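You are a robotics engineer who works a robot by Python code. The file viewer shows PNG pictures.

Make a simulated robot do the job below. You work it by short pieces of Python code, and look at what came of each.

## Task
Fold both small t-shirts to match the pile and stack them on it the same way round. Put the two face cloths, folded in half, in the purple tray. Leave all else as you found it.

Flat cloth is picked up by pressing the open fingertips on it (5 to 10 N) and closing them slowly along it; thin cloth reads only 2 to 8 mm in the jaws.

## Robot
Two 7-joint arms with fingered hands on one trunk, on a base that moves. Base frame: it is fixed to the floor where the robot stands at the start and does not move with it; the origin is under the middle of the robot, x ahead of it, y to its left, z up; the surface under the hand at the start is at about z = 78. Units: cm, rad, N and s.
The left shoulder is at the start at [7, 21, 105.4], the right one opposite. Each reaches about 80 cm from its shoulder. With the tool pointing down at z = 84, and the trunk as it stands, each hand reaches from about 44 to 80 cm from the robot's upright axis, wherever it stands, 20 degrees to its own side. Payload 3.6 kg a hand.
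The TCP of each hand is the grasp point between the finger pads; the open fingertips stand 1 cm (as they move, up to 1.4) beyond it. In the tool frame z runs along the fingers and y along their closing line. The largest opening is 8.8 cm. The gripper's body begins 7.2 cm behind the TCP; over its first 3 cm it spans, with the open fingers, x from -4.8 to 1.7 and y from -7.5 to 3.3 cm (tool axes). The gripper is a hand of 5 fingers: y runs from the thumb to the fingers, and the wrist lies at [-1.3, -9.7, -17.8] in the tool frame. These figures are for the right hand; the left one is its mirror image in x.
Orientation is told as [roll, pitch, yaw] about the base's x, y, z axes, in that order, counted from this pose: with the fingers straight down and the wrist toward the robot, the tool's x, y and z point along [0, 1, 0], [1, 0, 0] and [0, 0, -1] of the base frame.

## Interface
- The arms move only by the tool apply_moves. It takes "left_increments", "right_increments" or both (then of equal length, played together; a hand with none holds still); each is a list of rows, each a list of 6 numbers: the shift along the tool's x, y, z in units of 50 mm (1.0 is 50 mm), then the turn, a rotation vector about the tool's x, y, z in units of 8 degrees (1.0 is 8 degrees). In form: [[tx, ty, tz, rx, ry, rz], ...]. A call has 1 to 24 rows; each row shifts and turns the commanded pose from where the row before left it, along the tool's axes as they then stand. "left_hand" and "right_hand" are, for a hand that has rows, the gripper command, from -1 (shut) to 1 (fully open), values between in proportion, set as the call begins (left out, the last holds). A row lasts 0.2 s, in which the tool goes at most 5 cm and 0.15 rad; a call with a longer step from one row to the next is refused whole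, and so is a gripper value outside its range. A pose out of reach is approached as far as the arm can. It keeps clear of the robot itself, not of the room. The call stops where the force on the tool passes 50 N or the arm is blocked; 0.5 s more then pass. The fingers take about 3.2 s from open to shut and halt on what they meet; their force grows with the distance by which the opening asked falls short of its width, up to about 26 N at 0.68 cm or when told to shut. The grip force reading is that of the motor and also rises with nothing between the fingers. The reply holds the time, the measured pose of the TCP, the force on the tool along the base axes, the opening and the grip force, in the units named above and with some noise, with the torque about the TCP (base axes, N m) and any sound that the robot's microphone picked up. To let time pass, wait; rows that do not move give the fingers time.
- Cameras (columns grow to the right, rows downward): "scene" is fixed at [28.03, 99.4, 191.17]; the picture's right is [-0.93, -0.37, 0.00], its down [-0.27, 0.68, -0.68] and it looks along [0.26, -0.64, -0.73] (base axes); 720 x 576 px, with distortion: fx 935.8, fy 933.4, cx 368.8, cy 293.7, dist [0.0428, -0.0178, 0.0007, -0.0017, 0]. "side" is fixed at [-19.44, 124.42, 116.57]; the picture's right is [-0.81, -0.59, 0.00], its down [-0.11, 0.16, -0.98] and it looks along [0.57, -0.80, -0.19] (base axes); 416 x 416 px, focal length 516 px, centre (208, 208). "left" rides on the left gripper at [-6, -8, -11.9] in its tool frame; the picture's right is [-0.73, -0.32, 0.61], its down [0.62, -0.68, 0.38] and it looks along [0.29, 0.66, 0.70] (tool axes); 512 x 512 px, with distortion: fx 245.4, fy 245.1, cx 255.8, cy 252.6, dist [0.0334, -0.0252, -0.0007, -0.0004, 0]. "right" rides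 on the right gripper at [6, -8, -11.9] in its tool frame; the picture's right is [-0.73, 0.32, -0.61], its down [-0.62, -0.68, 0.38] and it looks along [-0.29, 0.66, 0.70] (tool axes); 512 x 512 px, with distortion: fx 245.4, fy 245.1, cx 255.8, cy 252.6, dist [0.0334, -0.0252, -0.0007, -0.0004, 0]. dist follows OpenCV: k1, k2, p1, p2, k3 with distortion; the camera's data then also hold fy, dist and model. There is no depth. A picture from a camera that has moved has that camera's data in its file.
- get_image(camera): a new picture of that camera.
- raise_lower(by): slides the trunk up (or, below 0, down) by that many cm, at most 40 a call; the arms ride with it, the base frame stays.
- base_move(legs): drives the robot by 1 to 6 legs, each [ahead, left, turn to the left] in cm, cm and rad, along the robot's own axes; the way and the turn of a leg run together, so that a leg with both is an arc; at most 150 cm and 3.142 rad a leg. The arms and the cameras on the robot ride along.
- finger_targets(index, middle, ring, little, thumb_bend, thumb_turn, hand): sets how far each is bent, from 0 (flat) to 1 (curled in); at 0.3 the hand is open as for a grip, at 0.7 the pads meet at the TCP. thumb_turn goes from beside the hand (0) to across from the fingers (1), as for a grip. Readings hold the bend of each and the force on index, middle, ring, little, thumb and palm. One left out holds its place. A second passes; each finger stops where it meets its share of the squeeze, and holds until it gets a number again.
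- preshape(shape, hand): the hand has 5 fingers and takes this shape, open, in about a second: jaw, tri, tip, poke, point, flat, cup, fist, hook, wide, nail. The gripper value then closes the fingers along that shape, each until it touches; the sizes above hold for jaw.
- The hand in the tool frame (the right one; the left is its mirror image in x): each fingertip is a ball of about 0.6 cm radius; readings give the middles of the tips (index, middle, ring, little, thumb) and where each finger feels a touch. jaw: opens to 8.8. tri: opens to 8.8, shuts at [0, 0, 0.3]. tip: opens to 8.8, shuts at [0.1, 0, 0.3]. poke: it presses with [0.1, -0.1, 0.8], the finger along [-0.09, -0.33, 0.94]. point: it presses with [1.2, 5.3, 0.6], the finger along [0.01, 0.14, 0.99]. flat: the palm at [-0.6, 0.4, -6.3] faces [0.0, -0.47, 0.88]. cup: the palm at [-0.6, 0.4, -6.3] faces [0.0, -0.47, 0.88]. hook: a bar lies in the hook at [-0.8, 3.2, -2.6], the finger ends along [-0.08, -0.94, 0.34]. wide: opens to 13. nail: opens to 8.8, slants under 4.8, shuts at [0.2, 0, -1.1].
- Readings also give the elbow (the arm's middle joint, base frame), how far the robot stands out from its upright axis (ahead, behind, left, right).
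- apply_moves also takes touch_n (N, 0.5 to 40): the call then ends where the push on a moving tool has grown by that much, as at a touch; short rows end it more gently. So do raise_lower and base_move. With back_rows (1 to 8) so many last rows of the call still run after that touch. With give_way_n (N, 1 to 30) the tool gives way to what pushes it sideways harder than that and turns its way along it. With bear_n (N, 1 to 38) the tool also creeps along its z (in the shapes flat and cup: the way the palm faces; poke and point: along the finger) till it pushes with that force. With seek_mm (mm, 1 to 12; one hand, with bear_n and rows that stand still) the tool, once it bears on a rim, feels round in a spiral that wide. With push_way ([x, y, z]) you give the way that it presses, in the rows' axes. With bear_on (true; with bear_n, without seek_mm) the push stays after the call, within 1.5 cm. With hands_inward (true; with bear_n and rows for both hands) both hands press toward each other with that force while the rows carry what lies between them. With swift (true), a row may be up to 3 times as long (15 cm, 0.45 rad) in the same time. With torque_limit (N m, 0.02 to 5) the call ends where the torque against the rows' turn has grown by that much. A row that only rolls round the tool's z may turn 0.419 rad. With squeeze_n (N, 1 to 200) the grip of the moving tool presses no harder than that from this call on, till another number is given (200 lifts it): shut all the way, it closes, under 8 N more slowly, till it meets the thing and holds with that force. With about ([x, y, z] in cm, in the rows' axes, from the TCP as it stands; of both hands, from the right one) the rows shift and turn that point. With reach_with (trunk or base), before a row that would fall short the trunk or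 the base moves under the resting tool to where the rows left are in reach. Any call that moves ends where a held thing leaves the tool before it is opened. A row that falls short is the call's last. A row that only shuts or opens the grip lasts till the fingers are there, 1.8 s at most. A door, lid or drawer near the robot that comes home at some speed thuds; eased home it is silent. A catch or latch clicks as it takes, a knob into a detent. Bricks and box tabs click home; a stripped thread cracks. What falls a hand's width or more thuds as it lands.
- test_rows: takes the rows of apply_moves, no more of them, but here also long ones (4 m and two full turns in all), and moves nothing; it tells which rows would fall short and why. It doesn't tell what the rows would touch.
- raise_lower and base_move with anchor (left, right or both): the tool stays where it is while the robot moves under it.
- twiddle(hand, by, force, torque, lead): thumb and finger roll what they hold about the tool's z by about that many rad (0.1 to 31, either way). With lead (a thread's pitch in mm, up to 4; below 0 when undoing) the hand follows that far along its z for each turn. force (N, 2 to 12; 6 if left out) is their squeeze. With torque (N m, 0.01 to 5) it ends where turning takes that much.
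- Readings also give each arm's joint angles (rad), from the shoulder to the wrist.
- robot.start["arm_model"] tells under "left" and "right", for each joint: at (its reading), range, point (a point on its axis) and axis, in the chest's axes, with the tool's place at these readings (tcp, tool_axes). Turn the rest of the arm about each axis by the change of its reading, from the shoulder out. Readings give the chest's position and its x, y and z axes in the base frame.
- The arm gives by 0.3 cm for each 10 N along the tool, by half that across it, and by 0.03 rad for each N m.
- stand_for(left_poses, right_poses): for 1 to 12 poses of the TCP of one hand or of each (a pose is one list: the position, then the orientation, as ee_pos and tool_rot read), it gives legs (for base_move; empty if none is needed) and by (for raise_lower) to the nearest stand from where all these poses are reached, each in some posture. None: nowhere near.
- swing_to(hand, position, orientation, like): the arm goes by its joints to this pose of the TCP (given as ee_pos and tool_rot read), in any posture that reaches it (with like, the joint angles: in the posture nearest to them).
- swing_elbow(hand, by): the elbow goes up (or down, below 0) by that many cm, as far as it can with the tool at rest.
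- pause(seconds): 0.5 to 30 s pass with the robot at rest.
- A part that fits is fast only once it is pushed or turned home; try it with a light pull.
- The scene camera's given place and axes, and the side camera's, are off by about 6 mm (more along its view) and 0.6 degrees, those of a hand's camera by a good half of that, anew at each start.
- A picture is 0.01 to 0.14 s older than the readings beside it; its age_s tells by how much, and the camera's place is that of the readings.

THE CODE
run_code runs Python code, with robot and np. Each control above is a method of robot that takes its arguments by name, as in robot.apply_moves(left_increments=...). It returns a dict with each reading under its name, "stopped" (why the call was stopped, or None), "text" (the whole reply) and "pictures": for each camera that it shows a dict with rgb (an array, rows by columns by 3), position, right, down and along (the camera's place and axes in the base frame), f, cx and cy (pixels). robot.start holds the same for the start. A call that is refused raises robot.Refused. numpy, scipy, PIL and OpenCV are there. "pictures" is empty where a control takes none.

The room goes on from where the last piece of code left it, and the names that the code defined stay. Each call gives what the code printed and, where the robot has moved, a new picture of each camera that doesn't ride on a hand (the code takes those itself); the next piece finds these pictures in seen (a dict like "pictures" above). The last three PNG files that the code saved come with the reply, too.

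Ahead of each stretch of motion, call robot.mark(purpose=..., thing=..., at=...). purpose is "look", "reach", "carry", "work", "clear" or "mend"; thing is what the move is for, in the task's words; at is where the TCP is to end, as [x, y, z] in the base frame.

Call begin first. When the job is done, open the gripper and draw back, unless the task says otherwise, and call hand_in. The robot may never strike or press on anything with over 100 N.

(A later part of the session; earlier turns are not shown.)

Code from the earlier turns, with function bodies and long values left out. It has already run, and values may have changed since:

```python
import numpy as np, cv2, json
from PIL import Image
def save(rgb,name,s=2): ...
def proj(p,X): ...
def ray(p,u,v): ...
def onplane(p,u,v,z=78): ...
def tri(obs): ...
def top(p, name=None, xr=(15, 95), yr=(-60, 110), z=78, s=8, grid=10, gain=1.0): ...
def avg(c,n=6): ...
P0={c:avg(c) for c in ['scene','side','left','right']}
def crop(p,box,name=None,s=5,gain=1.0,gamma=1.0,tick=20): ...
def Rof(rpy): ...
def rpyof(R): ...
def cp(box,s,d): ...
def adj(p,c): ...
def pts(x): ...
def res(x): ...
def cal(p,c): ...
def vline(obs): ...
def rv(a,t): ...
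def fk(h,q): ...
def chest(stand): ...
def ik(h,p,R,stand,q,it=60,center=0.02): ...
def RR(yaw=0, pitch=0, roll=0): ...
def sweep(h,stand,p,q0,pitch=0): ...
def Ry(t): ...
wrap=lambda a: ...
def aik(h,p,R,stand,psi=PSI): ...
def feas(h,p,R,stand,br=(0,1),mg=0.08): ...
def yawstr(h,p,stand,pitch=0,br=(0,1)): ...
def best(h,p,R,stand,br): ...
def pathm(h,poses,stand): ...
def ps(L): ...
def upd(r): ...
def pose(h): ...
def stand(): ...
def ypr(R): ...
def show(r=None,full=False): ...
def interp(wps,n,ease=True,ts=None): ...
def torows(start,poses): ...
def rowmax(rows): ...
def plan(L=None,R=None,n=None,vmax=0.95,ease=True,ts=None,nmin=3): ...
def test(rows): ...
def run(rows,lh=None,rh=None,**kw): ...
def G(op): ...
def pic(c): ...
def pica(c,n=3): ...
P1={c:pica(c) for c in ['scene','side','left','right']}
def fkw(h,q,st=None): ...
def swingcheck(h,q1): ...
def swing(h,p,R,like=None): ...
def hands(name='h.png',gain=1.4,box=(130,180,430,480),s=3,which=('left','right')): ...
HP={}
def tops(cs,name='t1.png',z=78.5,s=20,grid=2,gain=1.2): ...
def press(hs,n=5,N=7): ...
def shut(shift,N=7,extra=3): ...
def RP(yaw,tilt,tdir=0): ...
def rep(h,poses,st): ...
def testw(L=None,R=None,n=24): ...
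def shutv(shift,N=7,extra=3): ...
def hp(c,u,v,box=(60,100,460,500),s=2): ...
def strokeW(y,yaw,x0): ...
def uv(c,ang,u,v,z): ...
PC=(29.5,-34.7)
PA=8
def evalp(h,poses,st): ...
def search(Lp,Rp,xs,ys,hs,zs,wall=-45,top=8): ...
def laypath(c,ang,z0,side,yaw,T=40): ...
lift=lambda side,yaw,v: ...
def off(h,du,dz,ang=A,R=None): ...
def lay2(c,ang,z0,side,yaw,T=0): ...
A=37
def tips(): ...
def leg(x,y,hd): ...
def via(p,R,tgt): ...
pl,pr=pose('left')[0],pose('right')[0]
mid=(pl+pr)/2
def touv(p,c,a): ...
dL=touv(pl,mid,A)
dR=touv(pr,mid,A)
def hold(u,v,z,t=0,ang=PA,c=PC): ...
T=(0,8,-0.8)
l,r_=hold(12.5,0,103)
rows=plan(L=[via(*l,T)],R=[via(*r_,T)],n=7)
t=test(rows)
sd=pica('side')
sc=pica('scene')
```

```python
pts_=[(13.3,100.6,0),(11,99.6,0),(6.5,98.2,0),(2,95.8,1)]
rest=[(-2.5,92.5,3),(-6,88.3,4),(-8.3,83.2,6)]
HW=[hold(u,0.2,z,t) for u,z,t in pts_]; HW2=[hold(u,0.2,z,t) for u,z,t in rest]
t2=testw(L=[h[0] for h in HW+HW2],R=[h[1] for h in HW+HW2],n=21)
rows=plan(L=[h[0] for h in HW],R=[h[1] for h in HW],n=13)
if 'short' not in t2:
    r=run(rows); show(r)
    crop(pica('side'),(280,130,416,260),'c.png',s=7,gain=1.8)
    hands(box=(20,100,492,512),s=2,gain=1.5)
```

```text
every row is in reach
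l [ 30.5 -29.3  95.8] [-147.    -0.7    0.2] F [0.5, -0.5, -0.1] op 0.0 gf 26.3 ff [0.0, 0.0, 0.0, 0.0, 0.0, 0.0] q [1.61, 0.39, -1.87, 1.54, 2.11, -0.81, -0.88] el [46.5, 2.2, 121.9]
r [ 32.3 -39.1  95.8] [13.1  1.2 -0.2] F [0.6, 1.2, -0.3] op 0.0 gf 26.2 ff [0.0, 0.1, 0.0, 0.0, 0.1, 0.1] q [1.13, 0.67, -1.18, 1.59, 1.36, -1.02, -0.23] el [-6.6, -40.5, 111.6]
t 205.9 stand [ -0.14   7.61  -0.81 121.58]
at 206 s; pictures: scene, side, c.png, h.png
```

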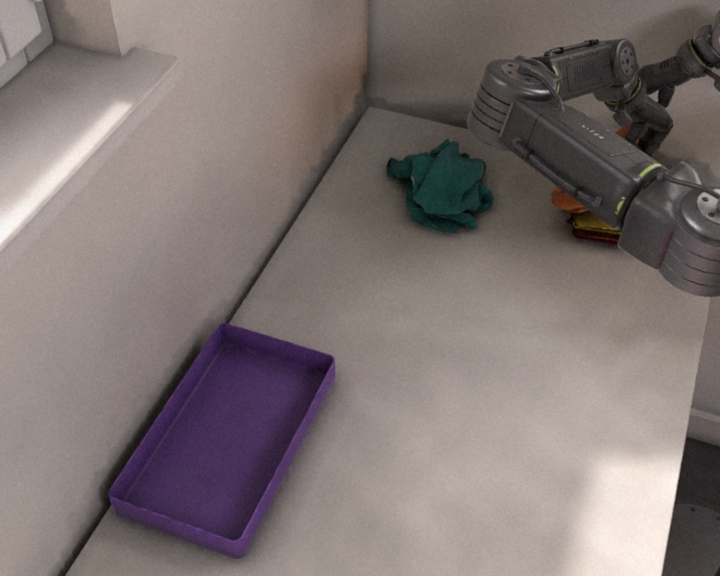

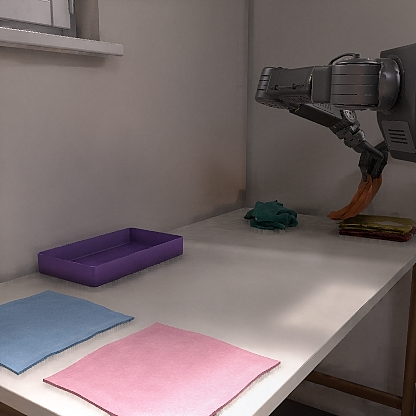

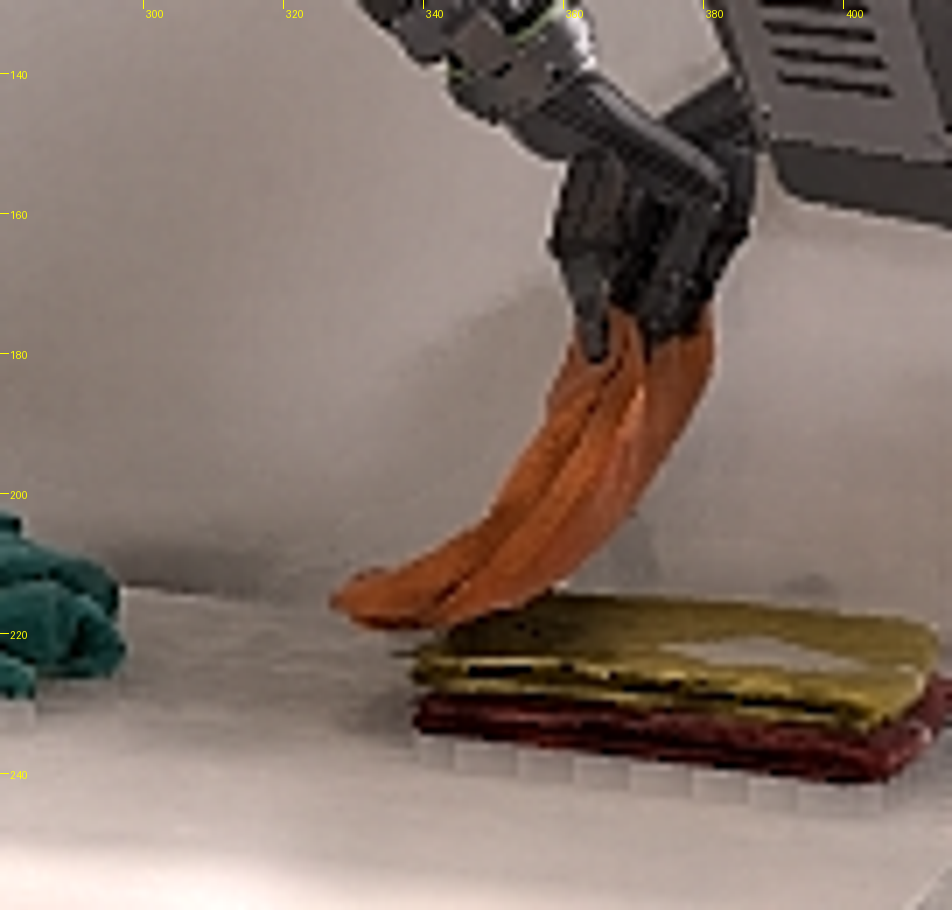

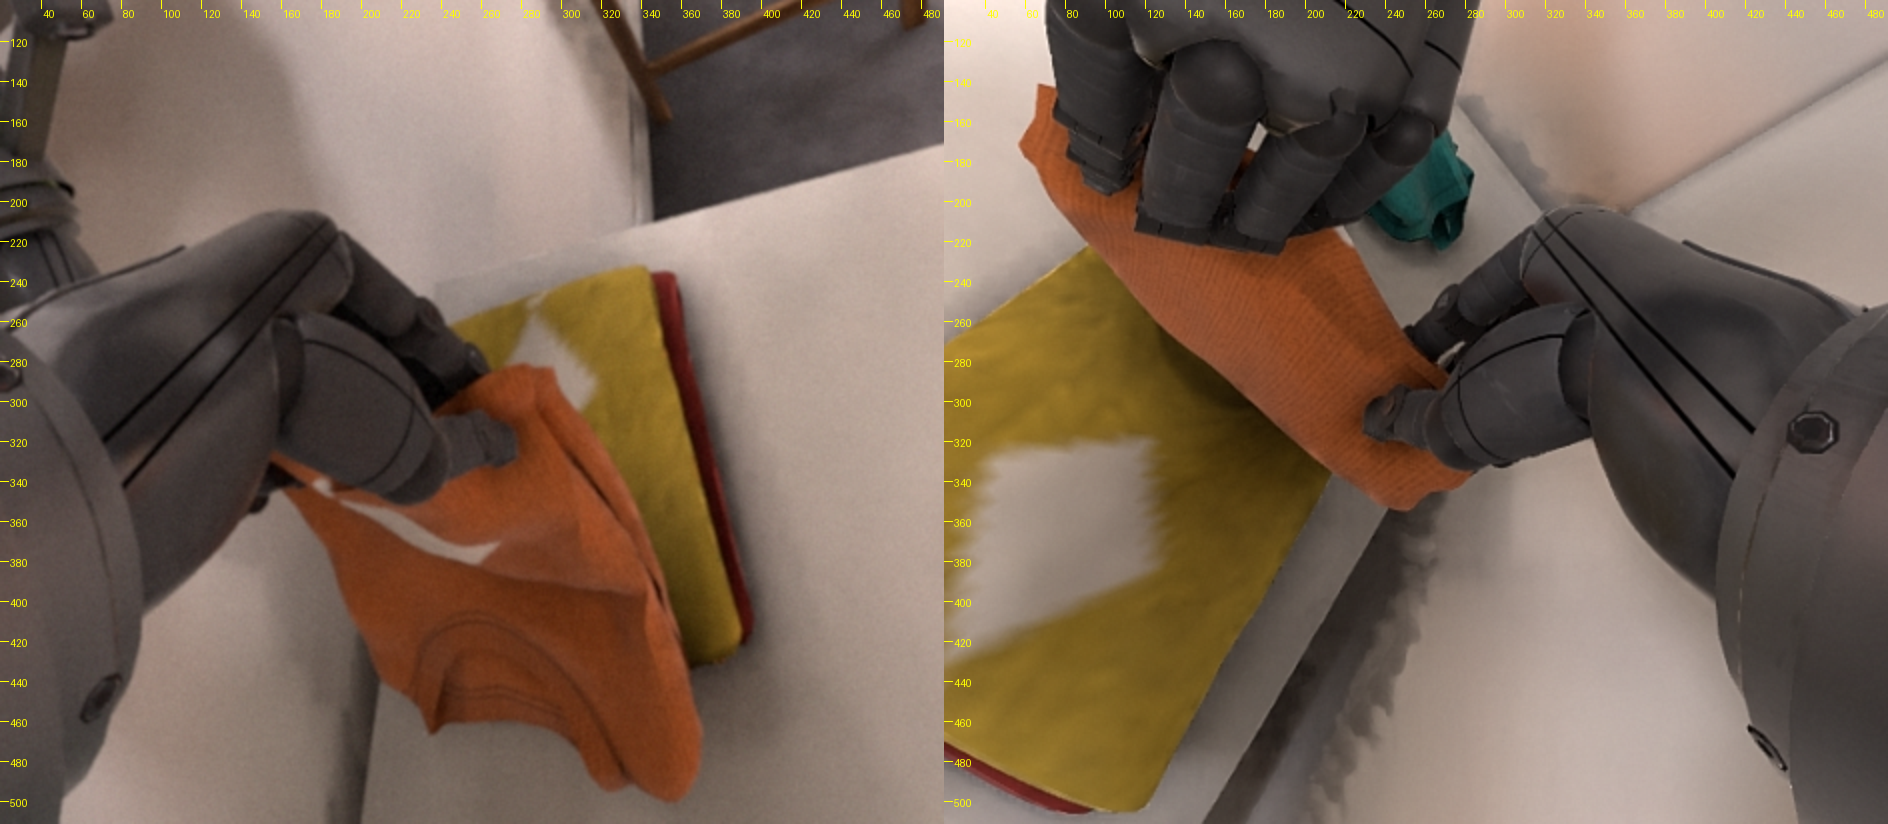

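```python
HW2=[hold(u,v,z,t) for u,v,z,t in [(-2.5,0.6,92.5,3),(-6,0.7,88.3,4),(-8.3,0.6,83.3,6)]]
rows=plan(L=[h[0] for h in HW2],R=[h[1] for h in HW2],n=11)
r=run(rows); show(r)
crop(pica('side'),(280,150,416,260),'c.png',s=7,gain=1.8)
hands(box=(20,100,492,512),s=2,gain=1.5)
tops([('left',(12,48),(-50,-18)),('scene',(12,48),(-50,-18))],s=22,z=82.5,grid=5,gain=1.6)
```

```text
l [ 20.4 -30.3  83.6] [-147.    -5.8    3.2] F [2.1, 1.0, 10.0] op 0.0 gf 26.2 ff [0.1, 0.1, 0.1, 0.1, 0.0, 0.0] q [1.44, 0.09, -2.03, 1.48, 1.7, -0.56, -0.5] el [40.8, -4.3, 116.1]
r [ 22.2 -40.1  83.8] [13.1  6.1 -0.5] F [1.9, 2.7, 9.5] op 0.0 gf 26.0 ff [0.0, 0.0, 0.1, 0.1, 0.1, 0.0] q [0.81, 0.93, -1.21, 1.69, 1.44, -0.66, -0.51] el [-16.7, -38.7, 108.0]
t 208.7 stand [ -0.31    7.89   -0.808 121.41 ]
at 209 s; pictures: scene, side, c.png, h.png, t1.png
```

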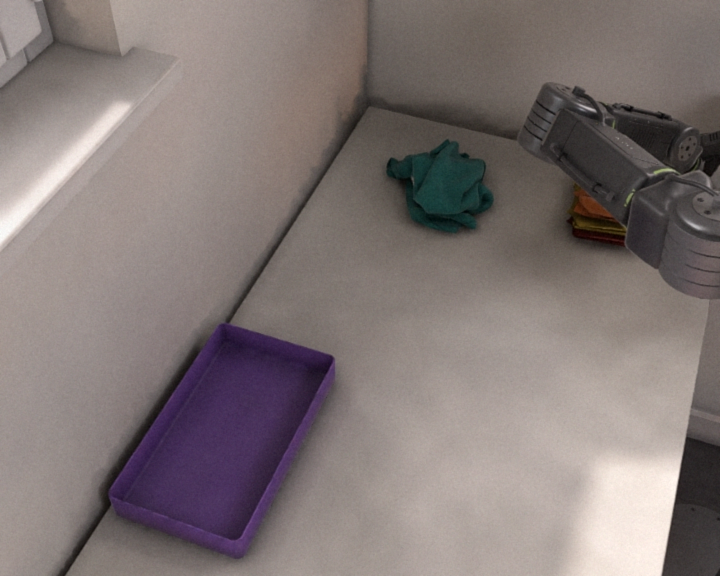

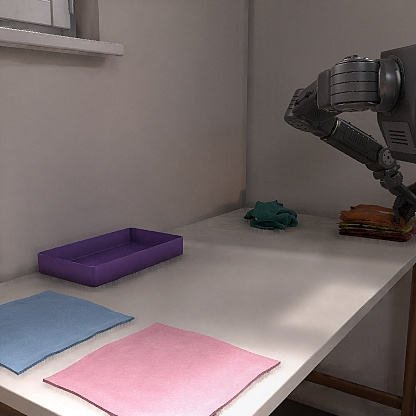

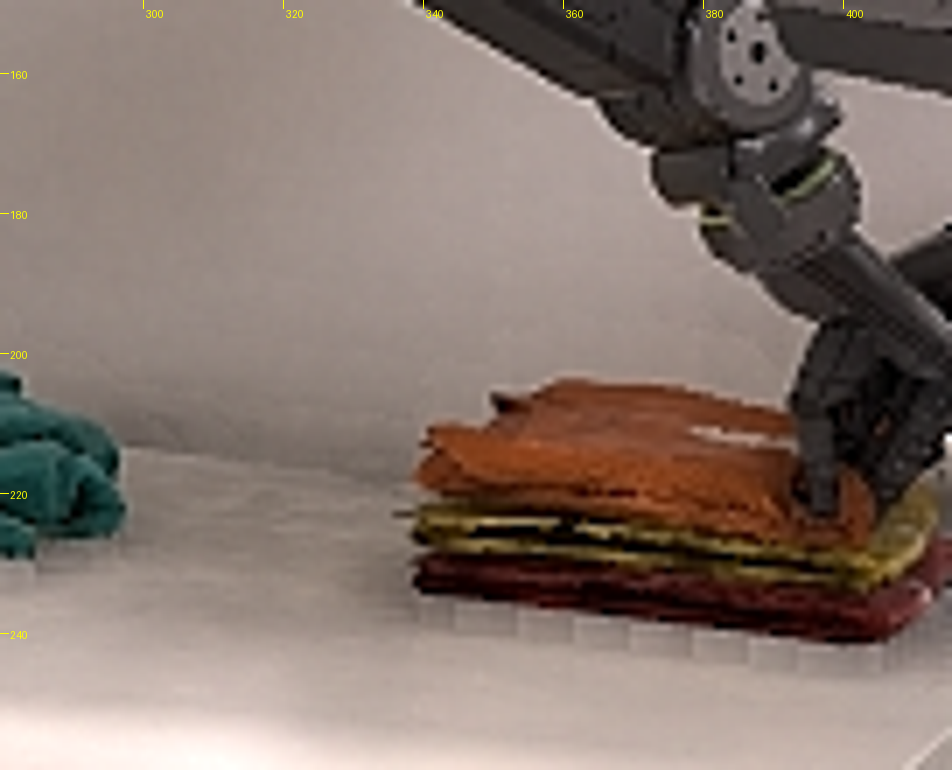

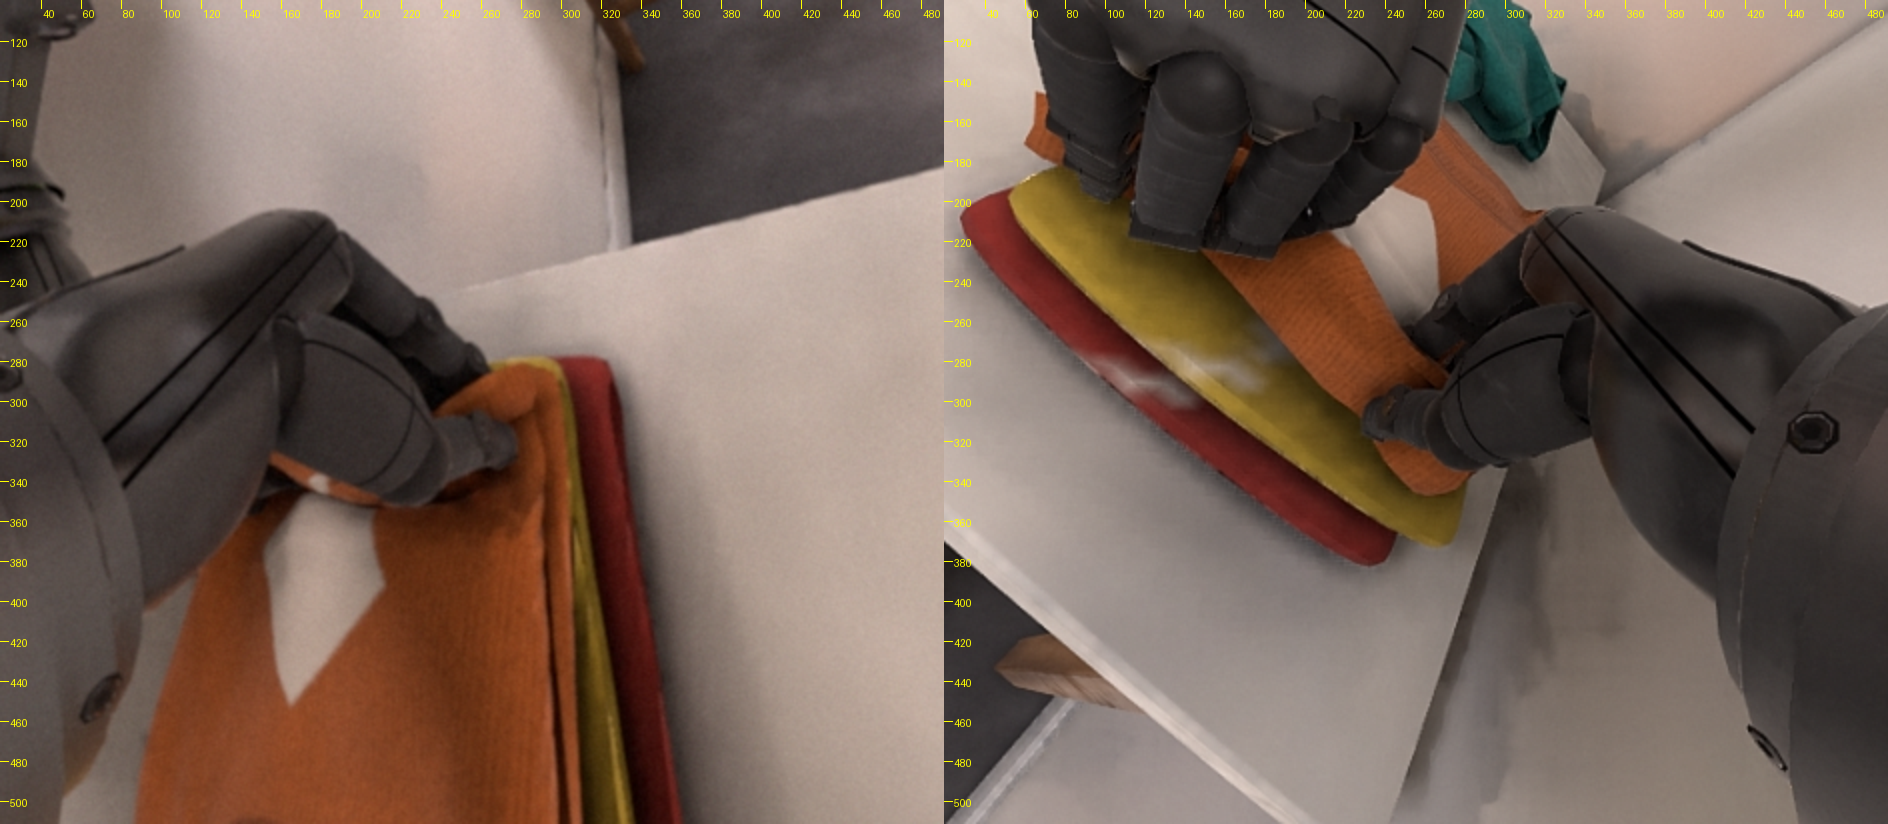

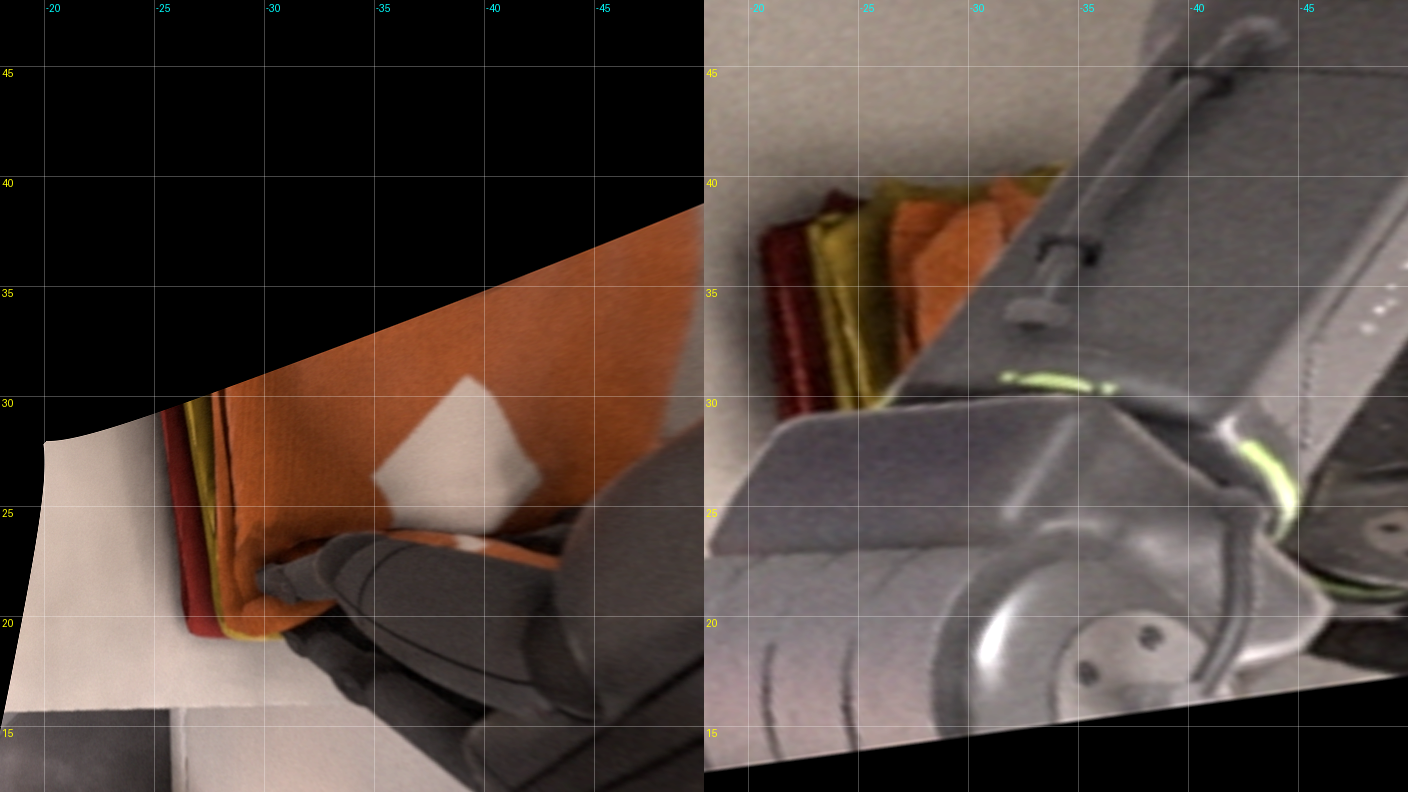

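```python
robot.mark(purpose='clear',thing='orange t-shirt',at=[24,-27,93])
HW=[hold(u,v,z,t) for u,v,z,t in [(-8.4,0.6,84.2,6),(-8.6,0.6,84.6,6),(-8.4,0.6,88,4)]]
Lw=[h[0] for h in HW]+[([27,-22,96],RR(-135))]
Rw=[h[1] for h in HW]+[([26,-35,96],RR(5))]
rows=plan(L=Lw,R=Rw,n=14,ts=[0,1,2.6,4,6.5],ease=False); t=test(rows)
if 'short' not in t:
    r=run(rows,lh=G(4.4),rh=G(4.4)); show(r)
    crop(pica('side'),(280,150,416,260),'c.png',s=7,gain=1.8)
    hands(box=(20,100,492,512),s=2,gain=1.5)
    tops([('left',(12,48),(-50,-18)),('right',(12,48),(-50,-18))],s=22,z=83.8,grid=5,gain=1.6)
```

```text
14 rows: every row is in reach
left fingertips at the last pose, as now bent (base frame): [[26.6, -21.7, 95.3], [27.8, -22.7, 95.2], [28.7, -23.6, 95.6], [29.5, -24.6, 96.6], [28.1, -21.0, 95.4]]
right fingertips at the last pose, as now bent (base frame): [[26.8, -34.5, 95.0], [26.6, -36.3, 95.2], [26.1, -37.3, 95.5], [26.3, -38.6, 96.5], [25.2, -35.0, 95.2]]
l [ 27.  -22.1  95.7] [-1.348e+02 -1.000e-01 -4.000e-01] F [-0.1, 0.4, -0.1] op 4.45 gf 0.0 ff [0.0, 0.0, 0.0, 0.1, 0.0, 0.0] q [1.73, 0.56, -2.01, 2.0, 1.71, -0.56, -0.24] el [48.6, 7.4, 124.4]
r [ 26.  -35.2  95.4] [ 4.7 -0.1  0. ] F [-0.2, -0.1, -1.2] op 4.42 gf 0.0 ff [0.0, 0.0, 0.0, 0.0, 0.0, 0.0] q [1.06, 0.86, -1.2, 1.97, 1.15, -1.03, 0.17] el [-12.6, -40.7, 111.4]
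t 212.3 stand [ -0.21   7.63  -0.81 121.32]
at 212 s; pictures: scene, side, c.png, h.png, t1.png
```

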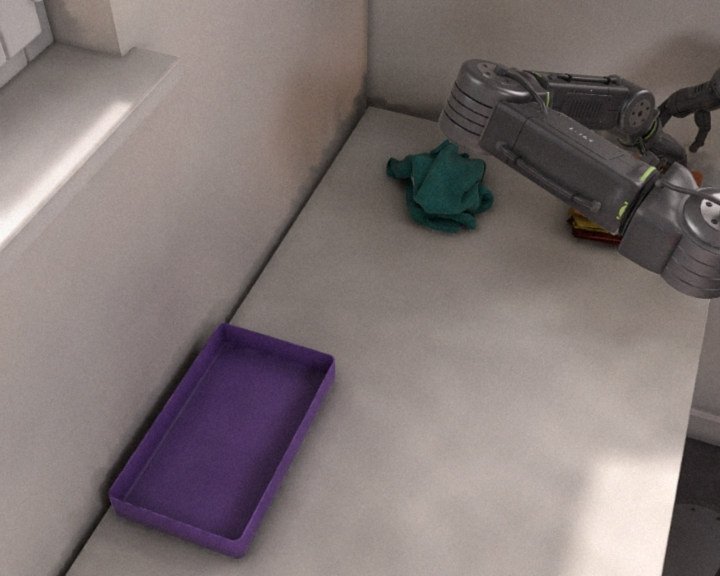

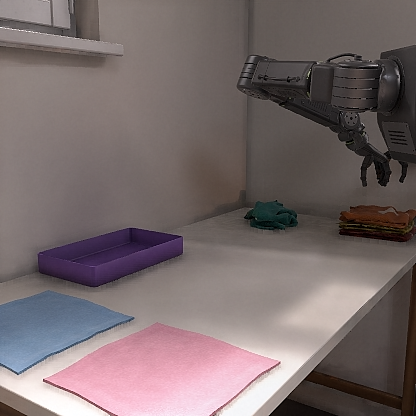

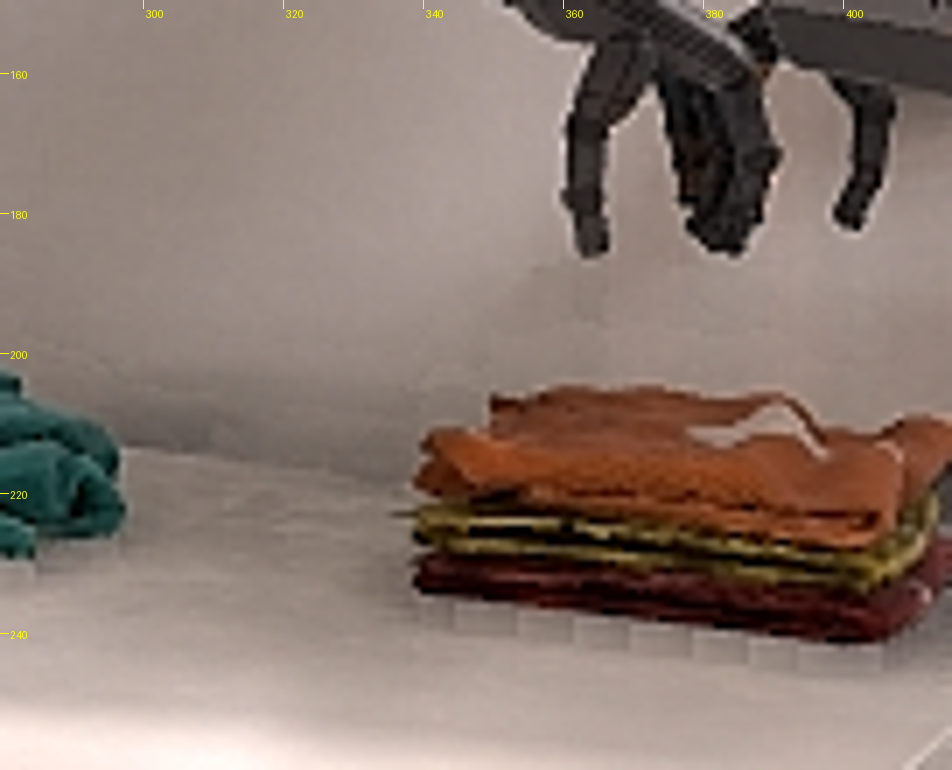

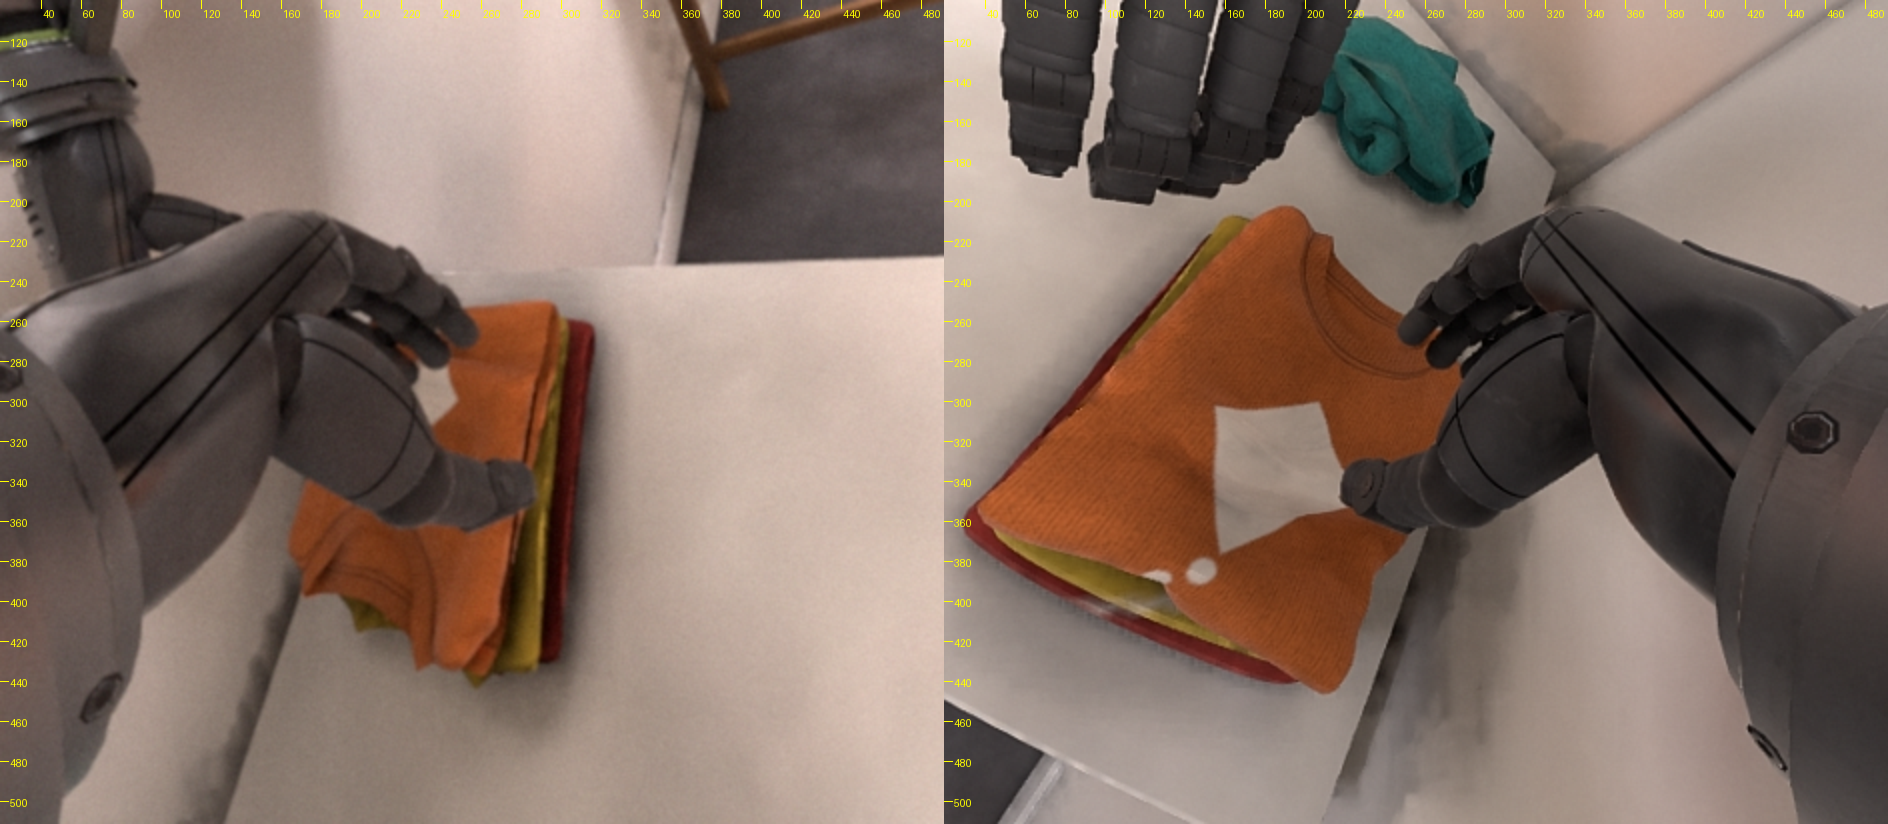

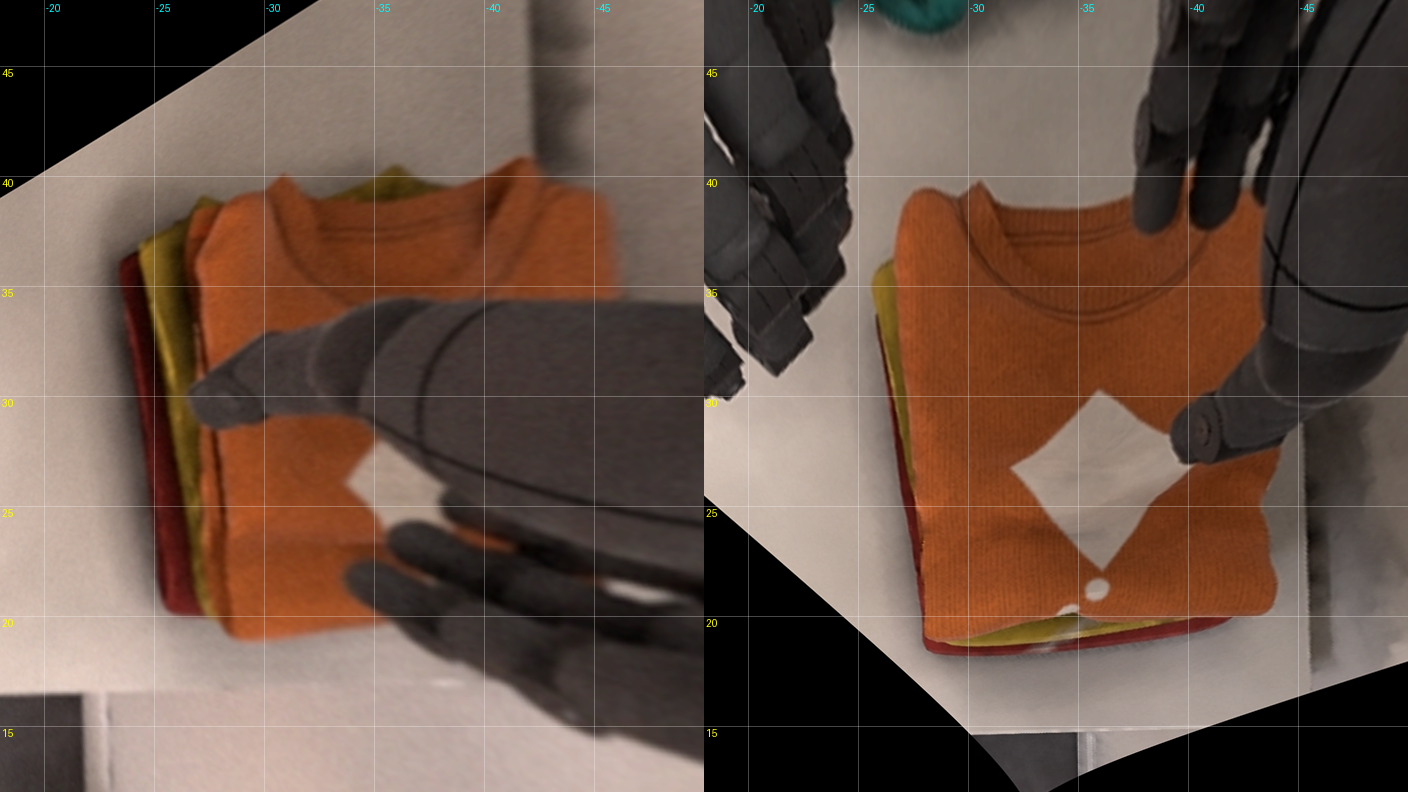

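```python
HV={'r_pile':pica('right',5)}
def zoom(p,X,rad=16,s=None,gain=2.2,name=None,size=700):
    c=proj(p,X); d=np.linalg.norm(np.array(X)-p['position']); w=int(rad*p['f']/d*1.1)
    H,W_=p['rgb'].shape[:2]
    box=(max(0,int(c[0])-w),max(0,int(c[1])-w),min(W_,int(c[0])+w),min(H,int(c[1])+w))
    s=s or max(2,int(size/(2*w)))
    return crop(p,box,name,s=s,gain=gain,tick=10 if s>5 else 20)
def cat(ims,name):
    W=Image.new('RGB',(sum(i.width for i in ims),max(i.height for i in ims))); x=0
    for i in ims: W.paste(i,(x,0)); x+=i.width
    if W.width>1990: W=W.resize((1990,int(W.height*1990/W.width)),Image.LANCZOS)
    W.save(name)
HC=[63,-29,81]
cat([zoom(HV['r_pile'],HC,14,size=900),zoom(P0['right'],HC,14,size=900)],'a.png')
cat([zoom(P1['right'],HC,15,size=900),zoom(pica('scene',6),HC,14,size=900)],'b.png')
```

```text
at 212 s; pictures: a.png, b.png
```

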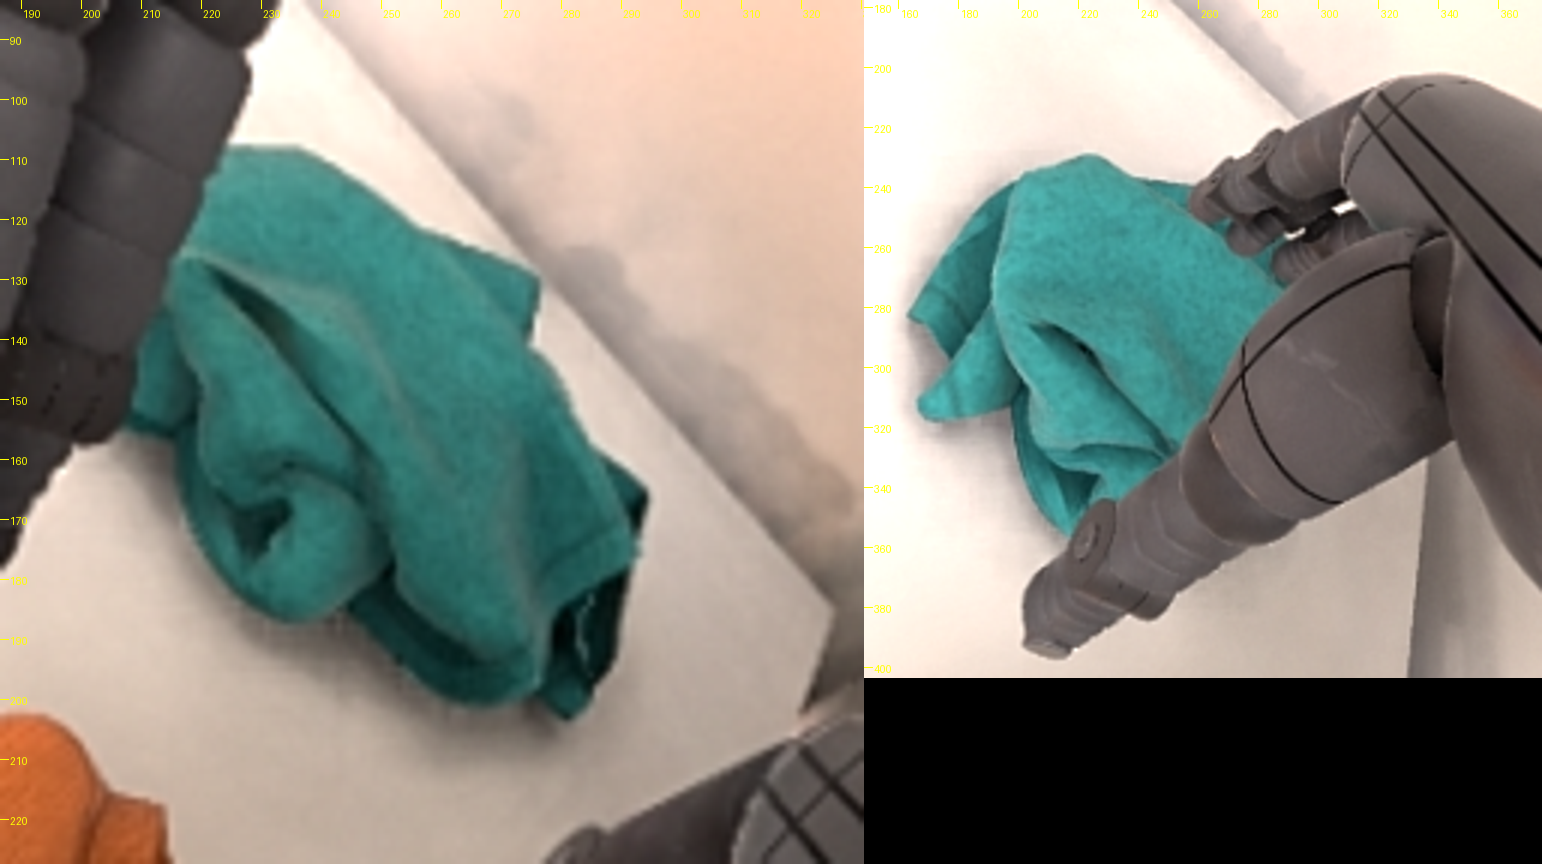

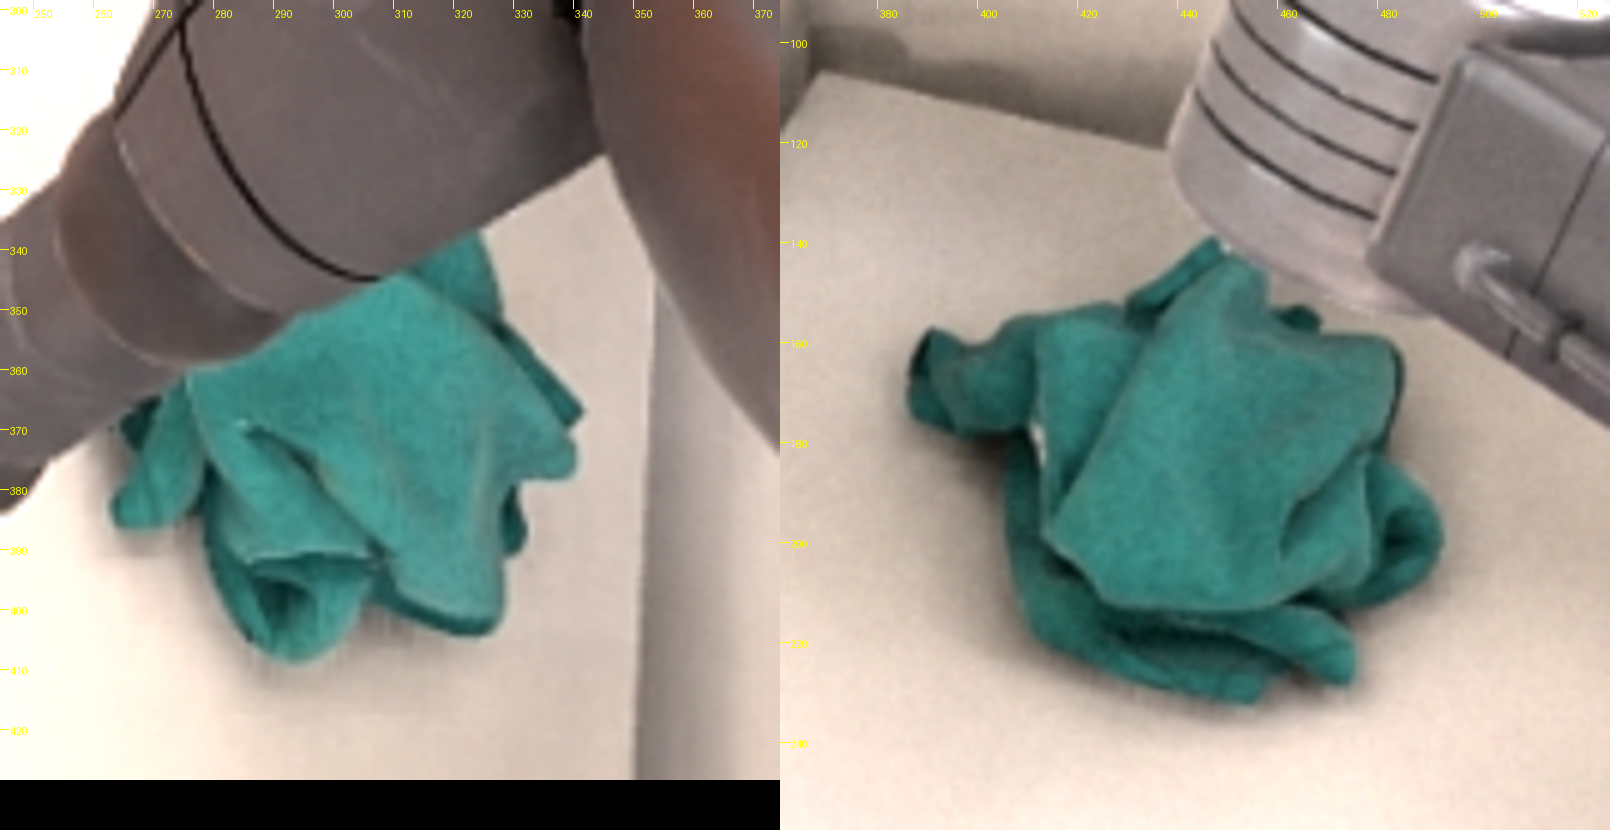

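```python
robot.mark(purpose='reach',thing='teal t-shirt',at=[57,-15,93])
rows=plan(L=[([42,-15,97],RR(-90)),([57,-15,93],RR(-42))],n=14); t=test(rows)
if 'short' not in t:
    r=run(rows,lh=G(4.4)); show(r)
    HV['l1']=pica('left',5)
    zoom(HV['l1'],HC,15,name='a.png',size=1200,gain=2.0)
```

```text
14 rows: every row is in reach
left fingertips at the last pose, as now bent (base frame): [[58.8, -17.2, 92.5], [59.7, -16.2, 92.6], [60.7, -15.2, 92.8], [61.6, -14.4, 93.9], [54.9, -13.0, 92.6]]
l [ 57.  -15.   92.9] [-42.2  -0.2  -0.1] F [0.0, 0.4, 0.3] op 4.45 gf 0.2 ff [0.0, 0.0, 0.0, 0.0, 0.0, 0.0] q [1.68, 0.97, -2.05, 1.84, 0.85, -0.88, 1.3] el [50.4, 19.7, 122.2]
r [ 26.  -35.1  95.5] [ 4.7 -0.1  0. ] F [0.4, 0.0, -1.1] op 4.42 gf 0.0 ff [0.0, 0.1, 0.0, 0.0, 0.1, 0.0] q [1.05, 0.86, -1.2, 1.97, 1.15, -1.03, 0.17] el [-12.7, -40.7, 111.4]
t 216.2 stand [ -0.14   7.72  -0.81 121.39]
at 216 s; pictures: scene, side, a.png
```

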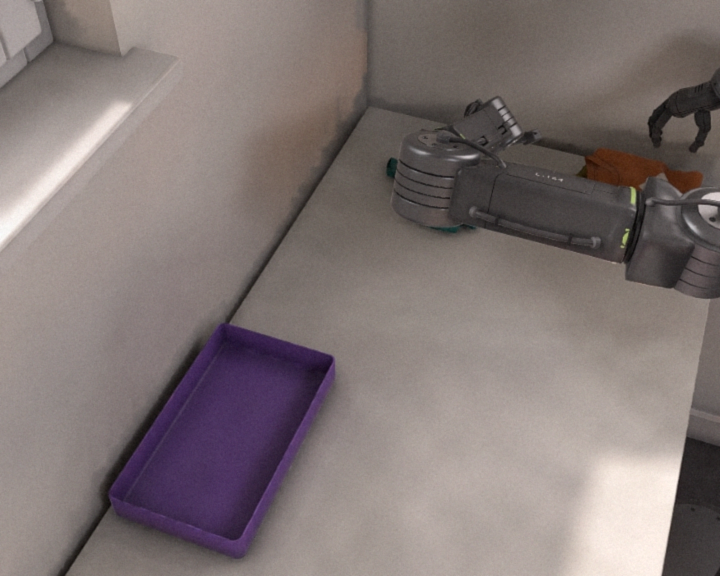

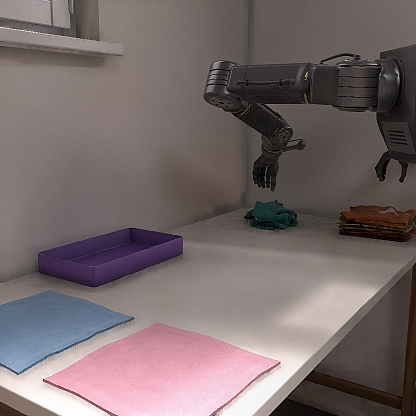

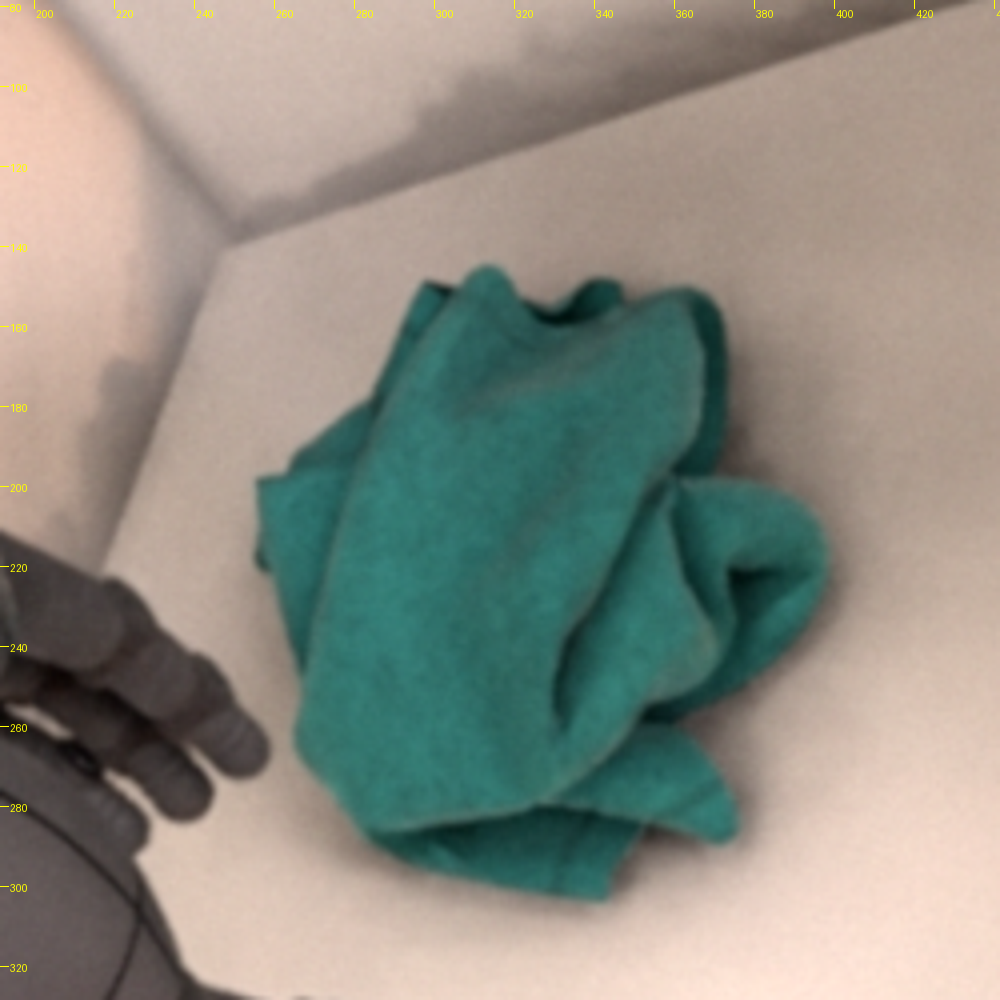

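```python
l1=HV['l1']; s0=cal(P0['scene'],'scene')
print('corner',tri([(l1,342.5,302.5),(s0,455.5,231.3),(P0['right'],163,283)]))
print('lower',tri([(l1,374,286),(s0,474.5,226),(P0['right'],168,315)]))
for uvv in [(342.5,302.5),(325,301.5),(305,297),(290,292),(351,285)]: print(np.round(onplane(l1,*uvv,78.8),1))
print('overhang',tri([(l1,285,286),(s0,426,212)]),tri([(l1,266,265),(s0,413.5,198)]))
cat([top(l1,None,xr=(48,78),yr=(-42,-10),z=78.8,s=25,grid=2,gain=2.0),top(P0['right'],None,xr=(48,78),yr=(-42,-10),z=78.8,s=25,grid=2,gain=2.0)],'t1.png')
top(s0,'t0.png',xr=(48,78),yr=(-42,-10),z=78.8,s=25,grid=2,gain=2.0)
```

```text
corner (array([ 57.31059381, -18.06982807,  78.68783546]), [0.5210753028264637, 0.2684103396252006, 0.26637812845866127])
lower (array([ 54.60967529, -20.46630009,  78.82039997]), [0.5038544586625896, 0.2616670610448637, 0.2565941821781923])
[ 57.8 -18.   78.8]
[ 59.8 -17.7  78.8]
[ 62.3 -17.6  78.8]
[ 64.6 -17.8  78.8]
[ 57.4 -20.1  78.8]
overhang (array([ 62.87857753, -17.70018125,  81.88009975]), [0.4230108282814619, 0.42301082828146763]) (array([ 65.84668365, -19.50367374,  82.69869977]), [0.43121928228919915, 0.4312192822891904])
at 216 s; pictures: t1.png, t0.png
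```

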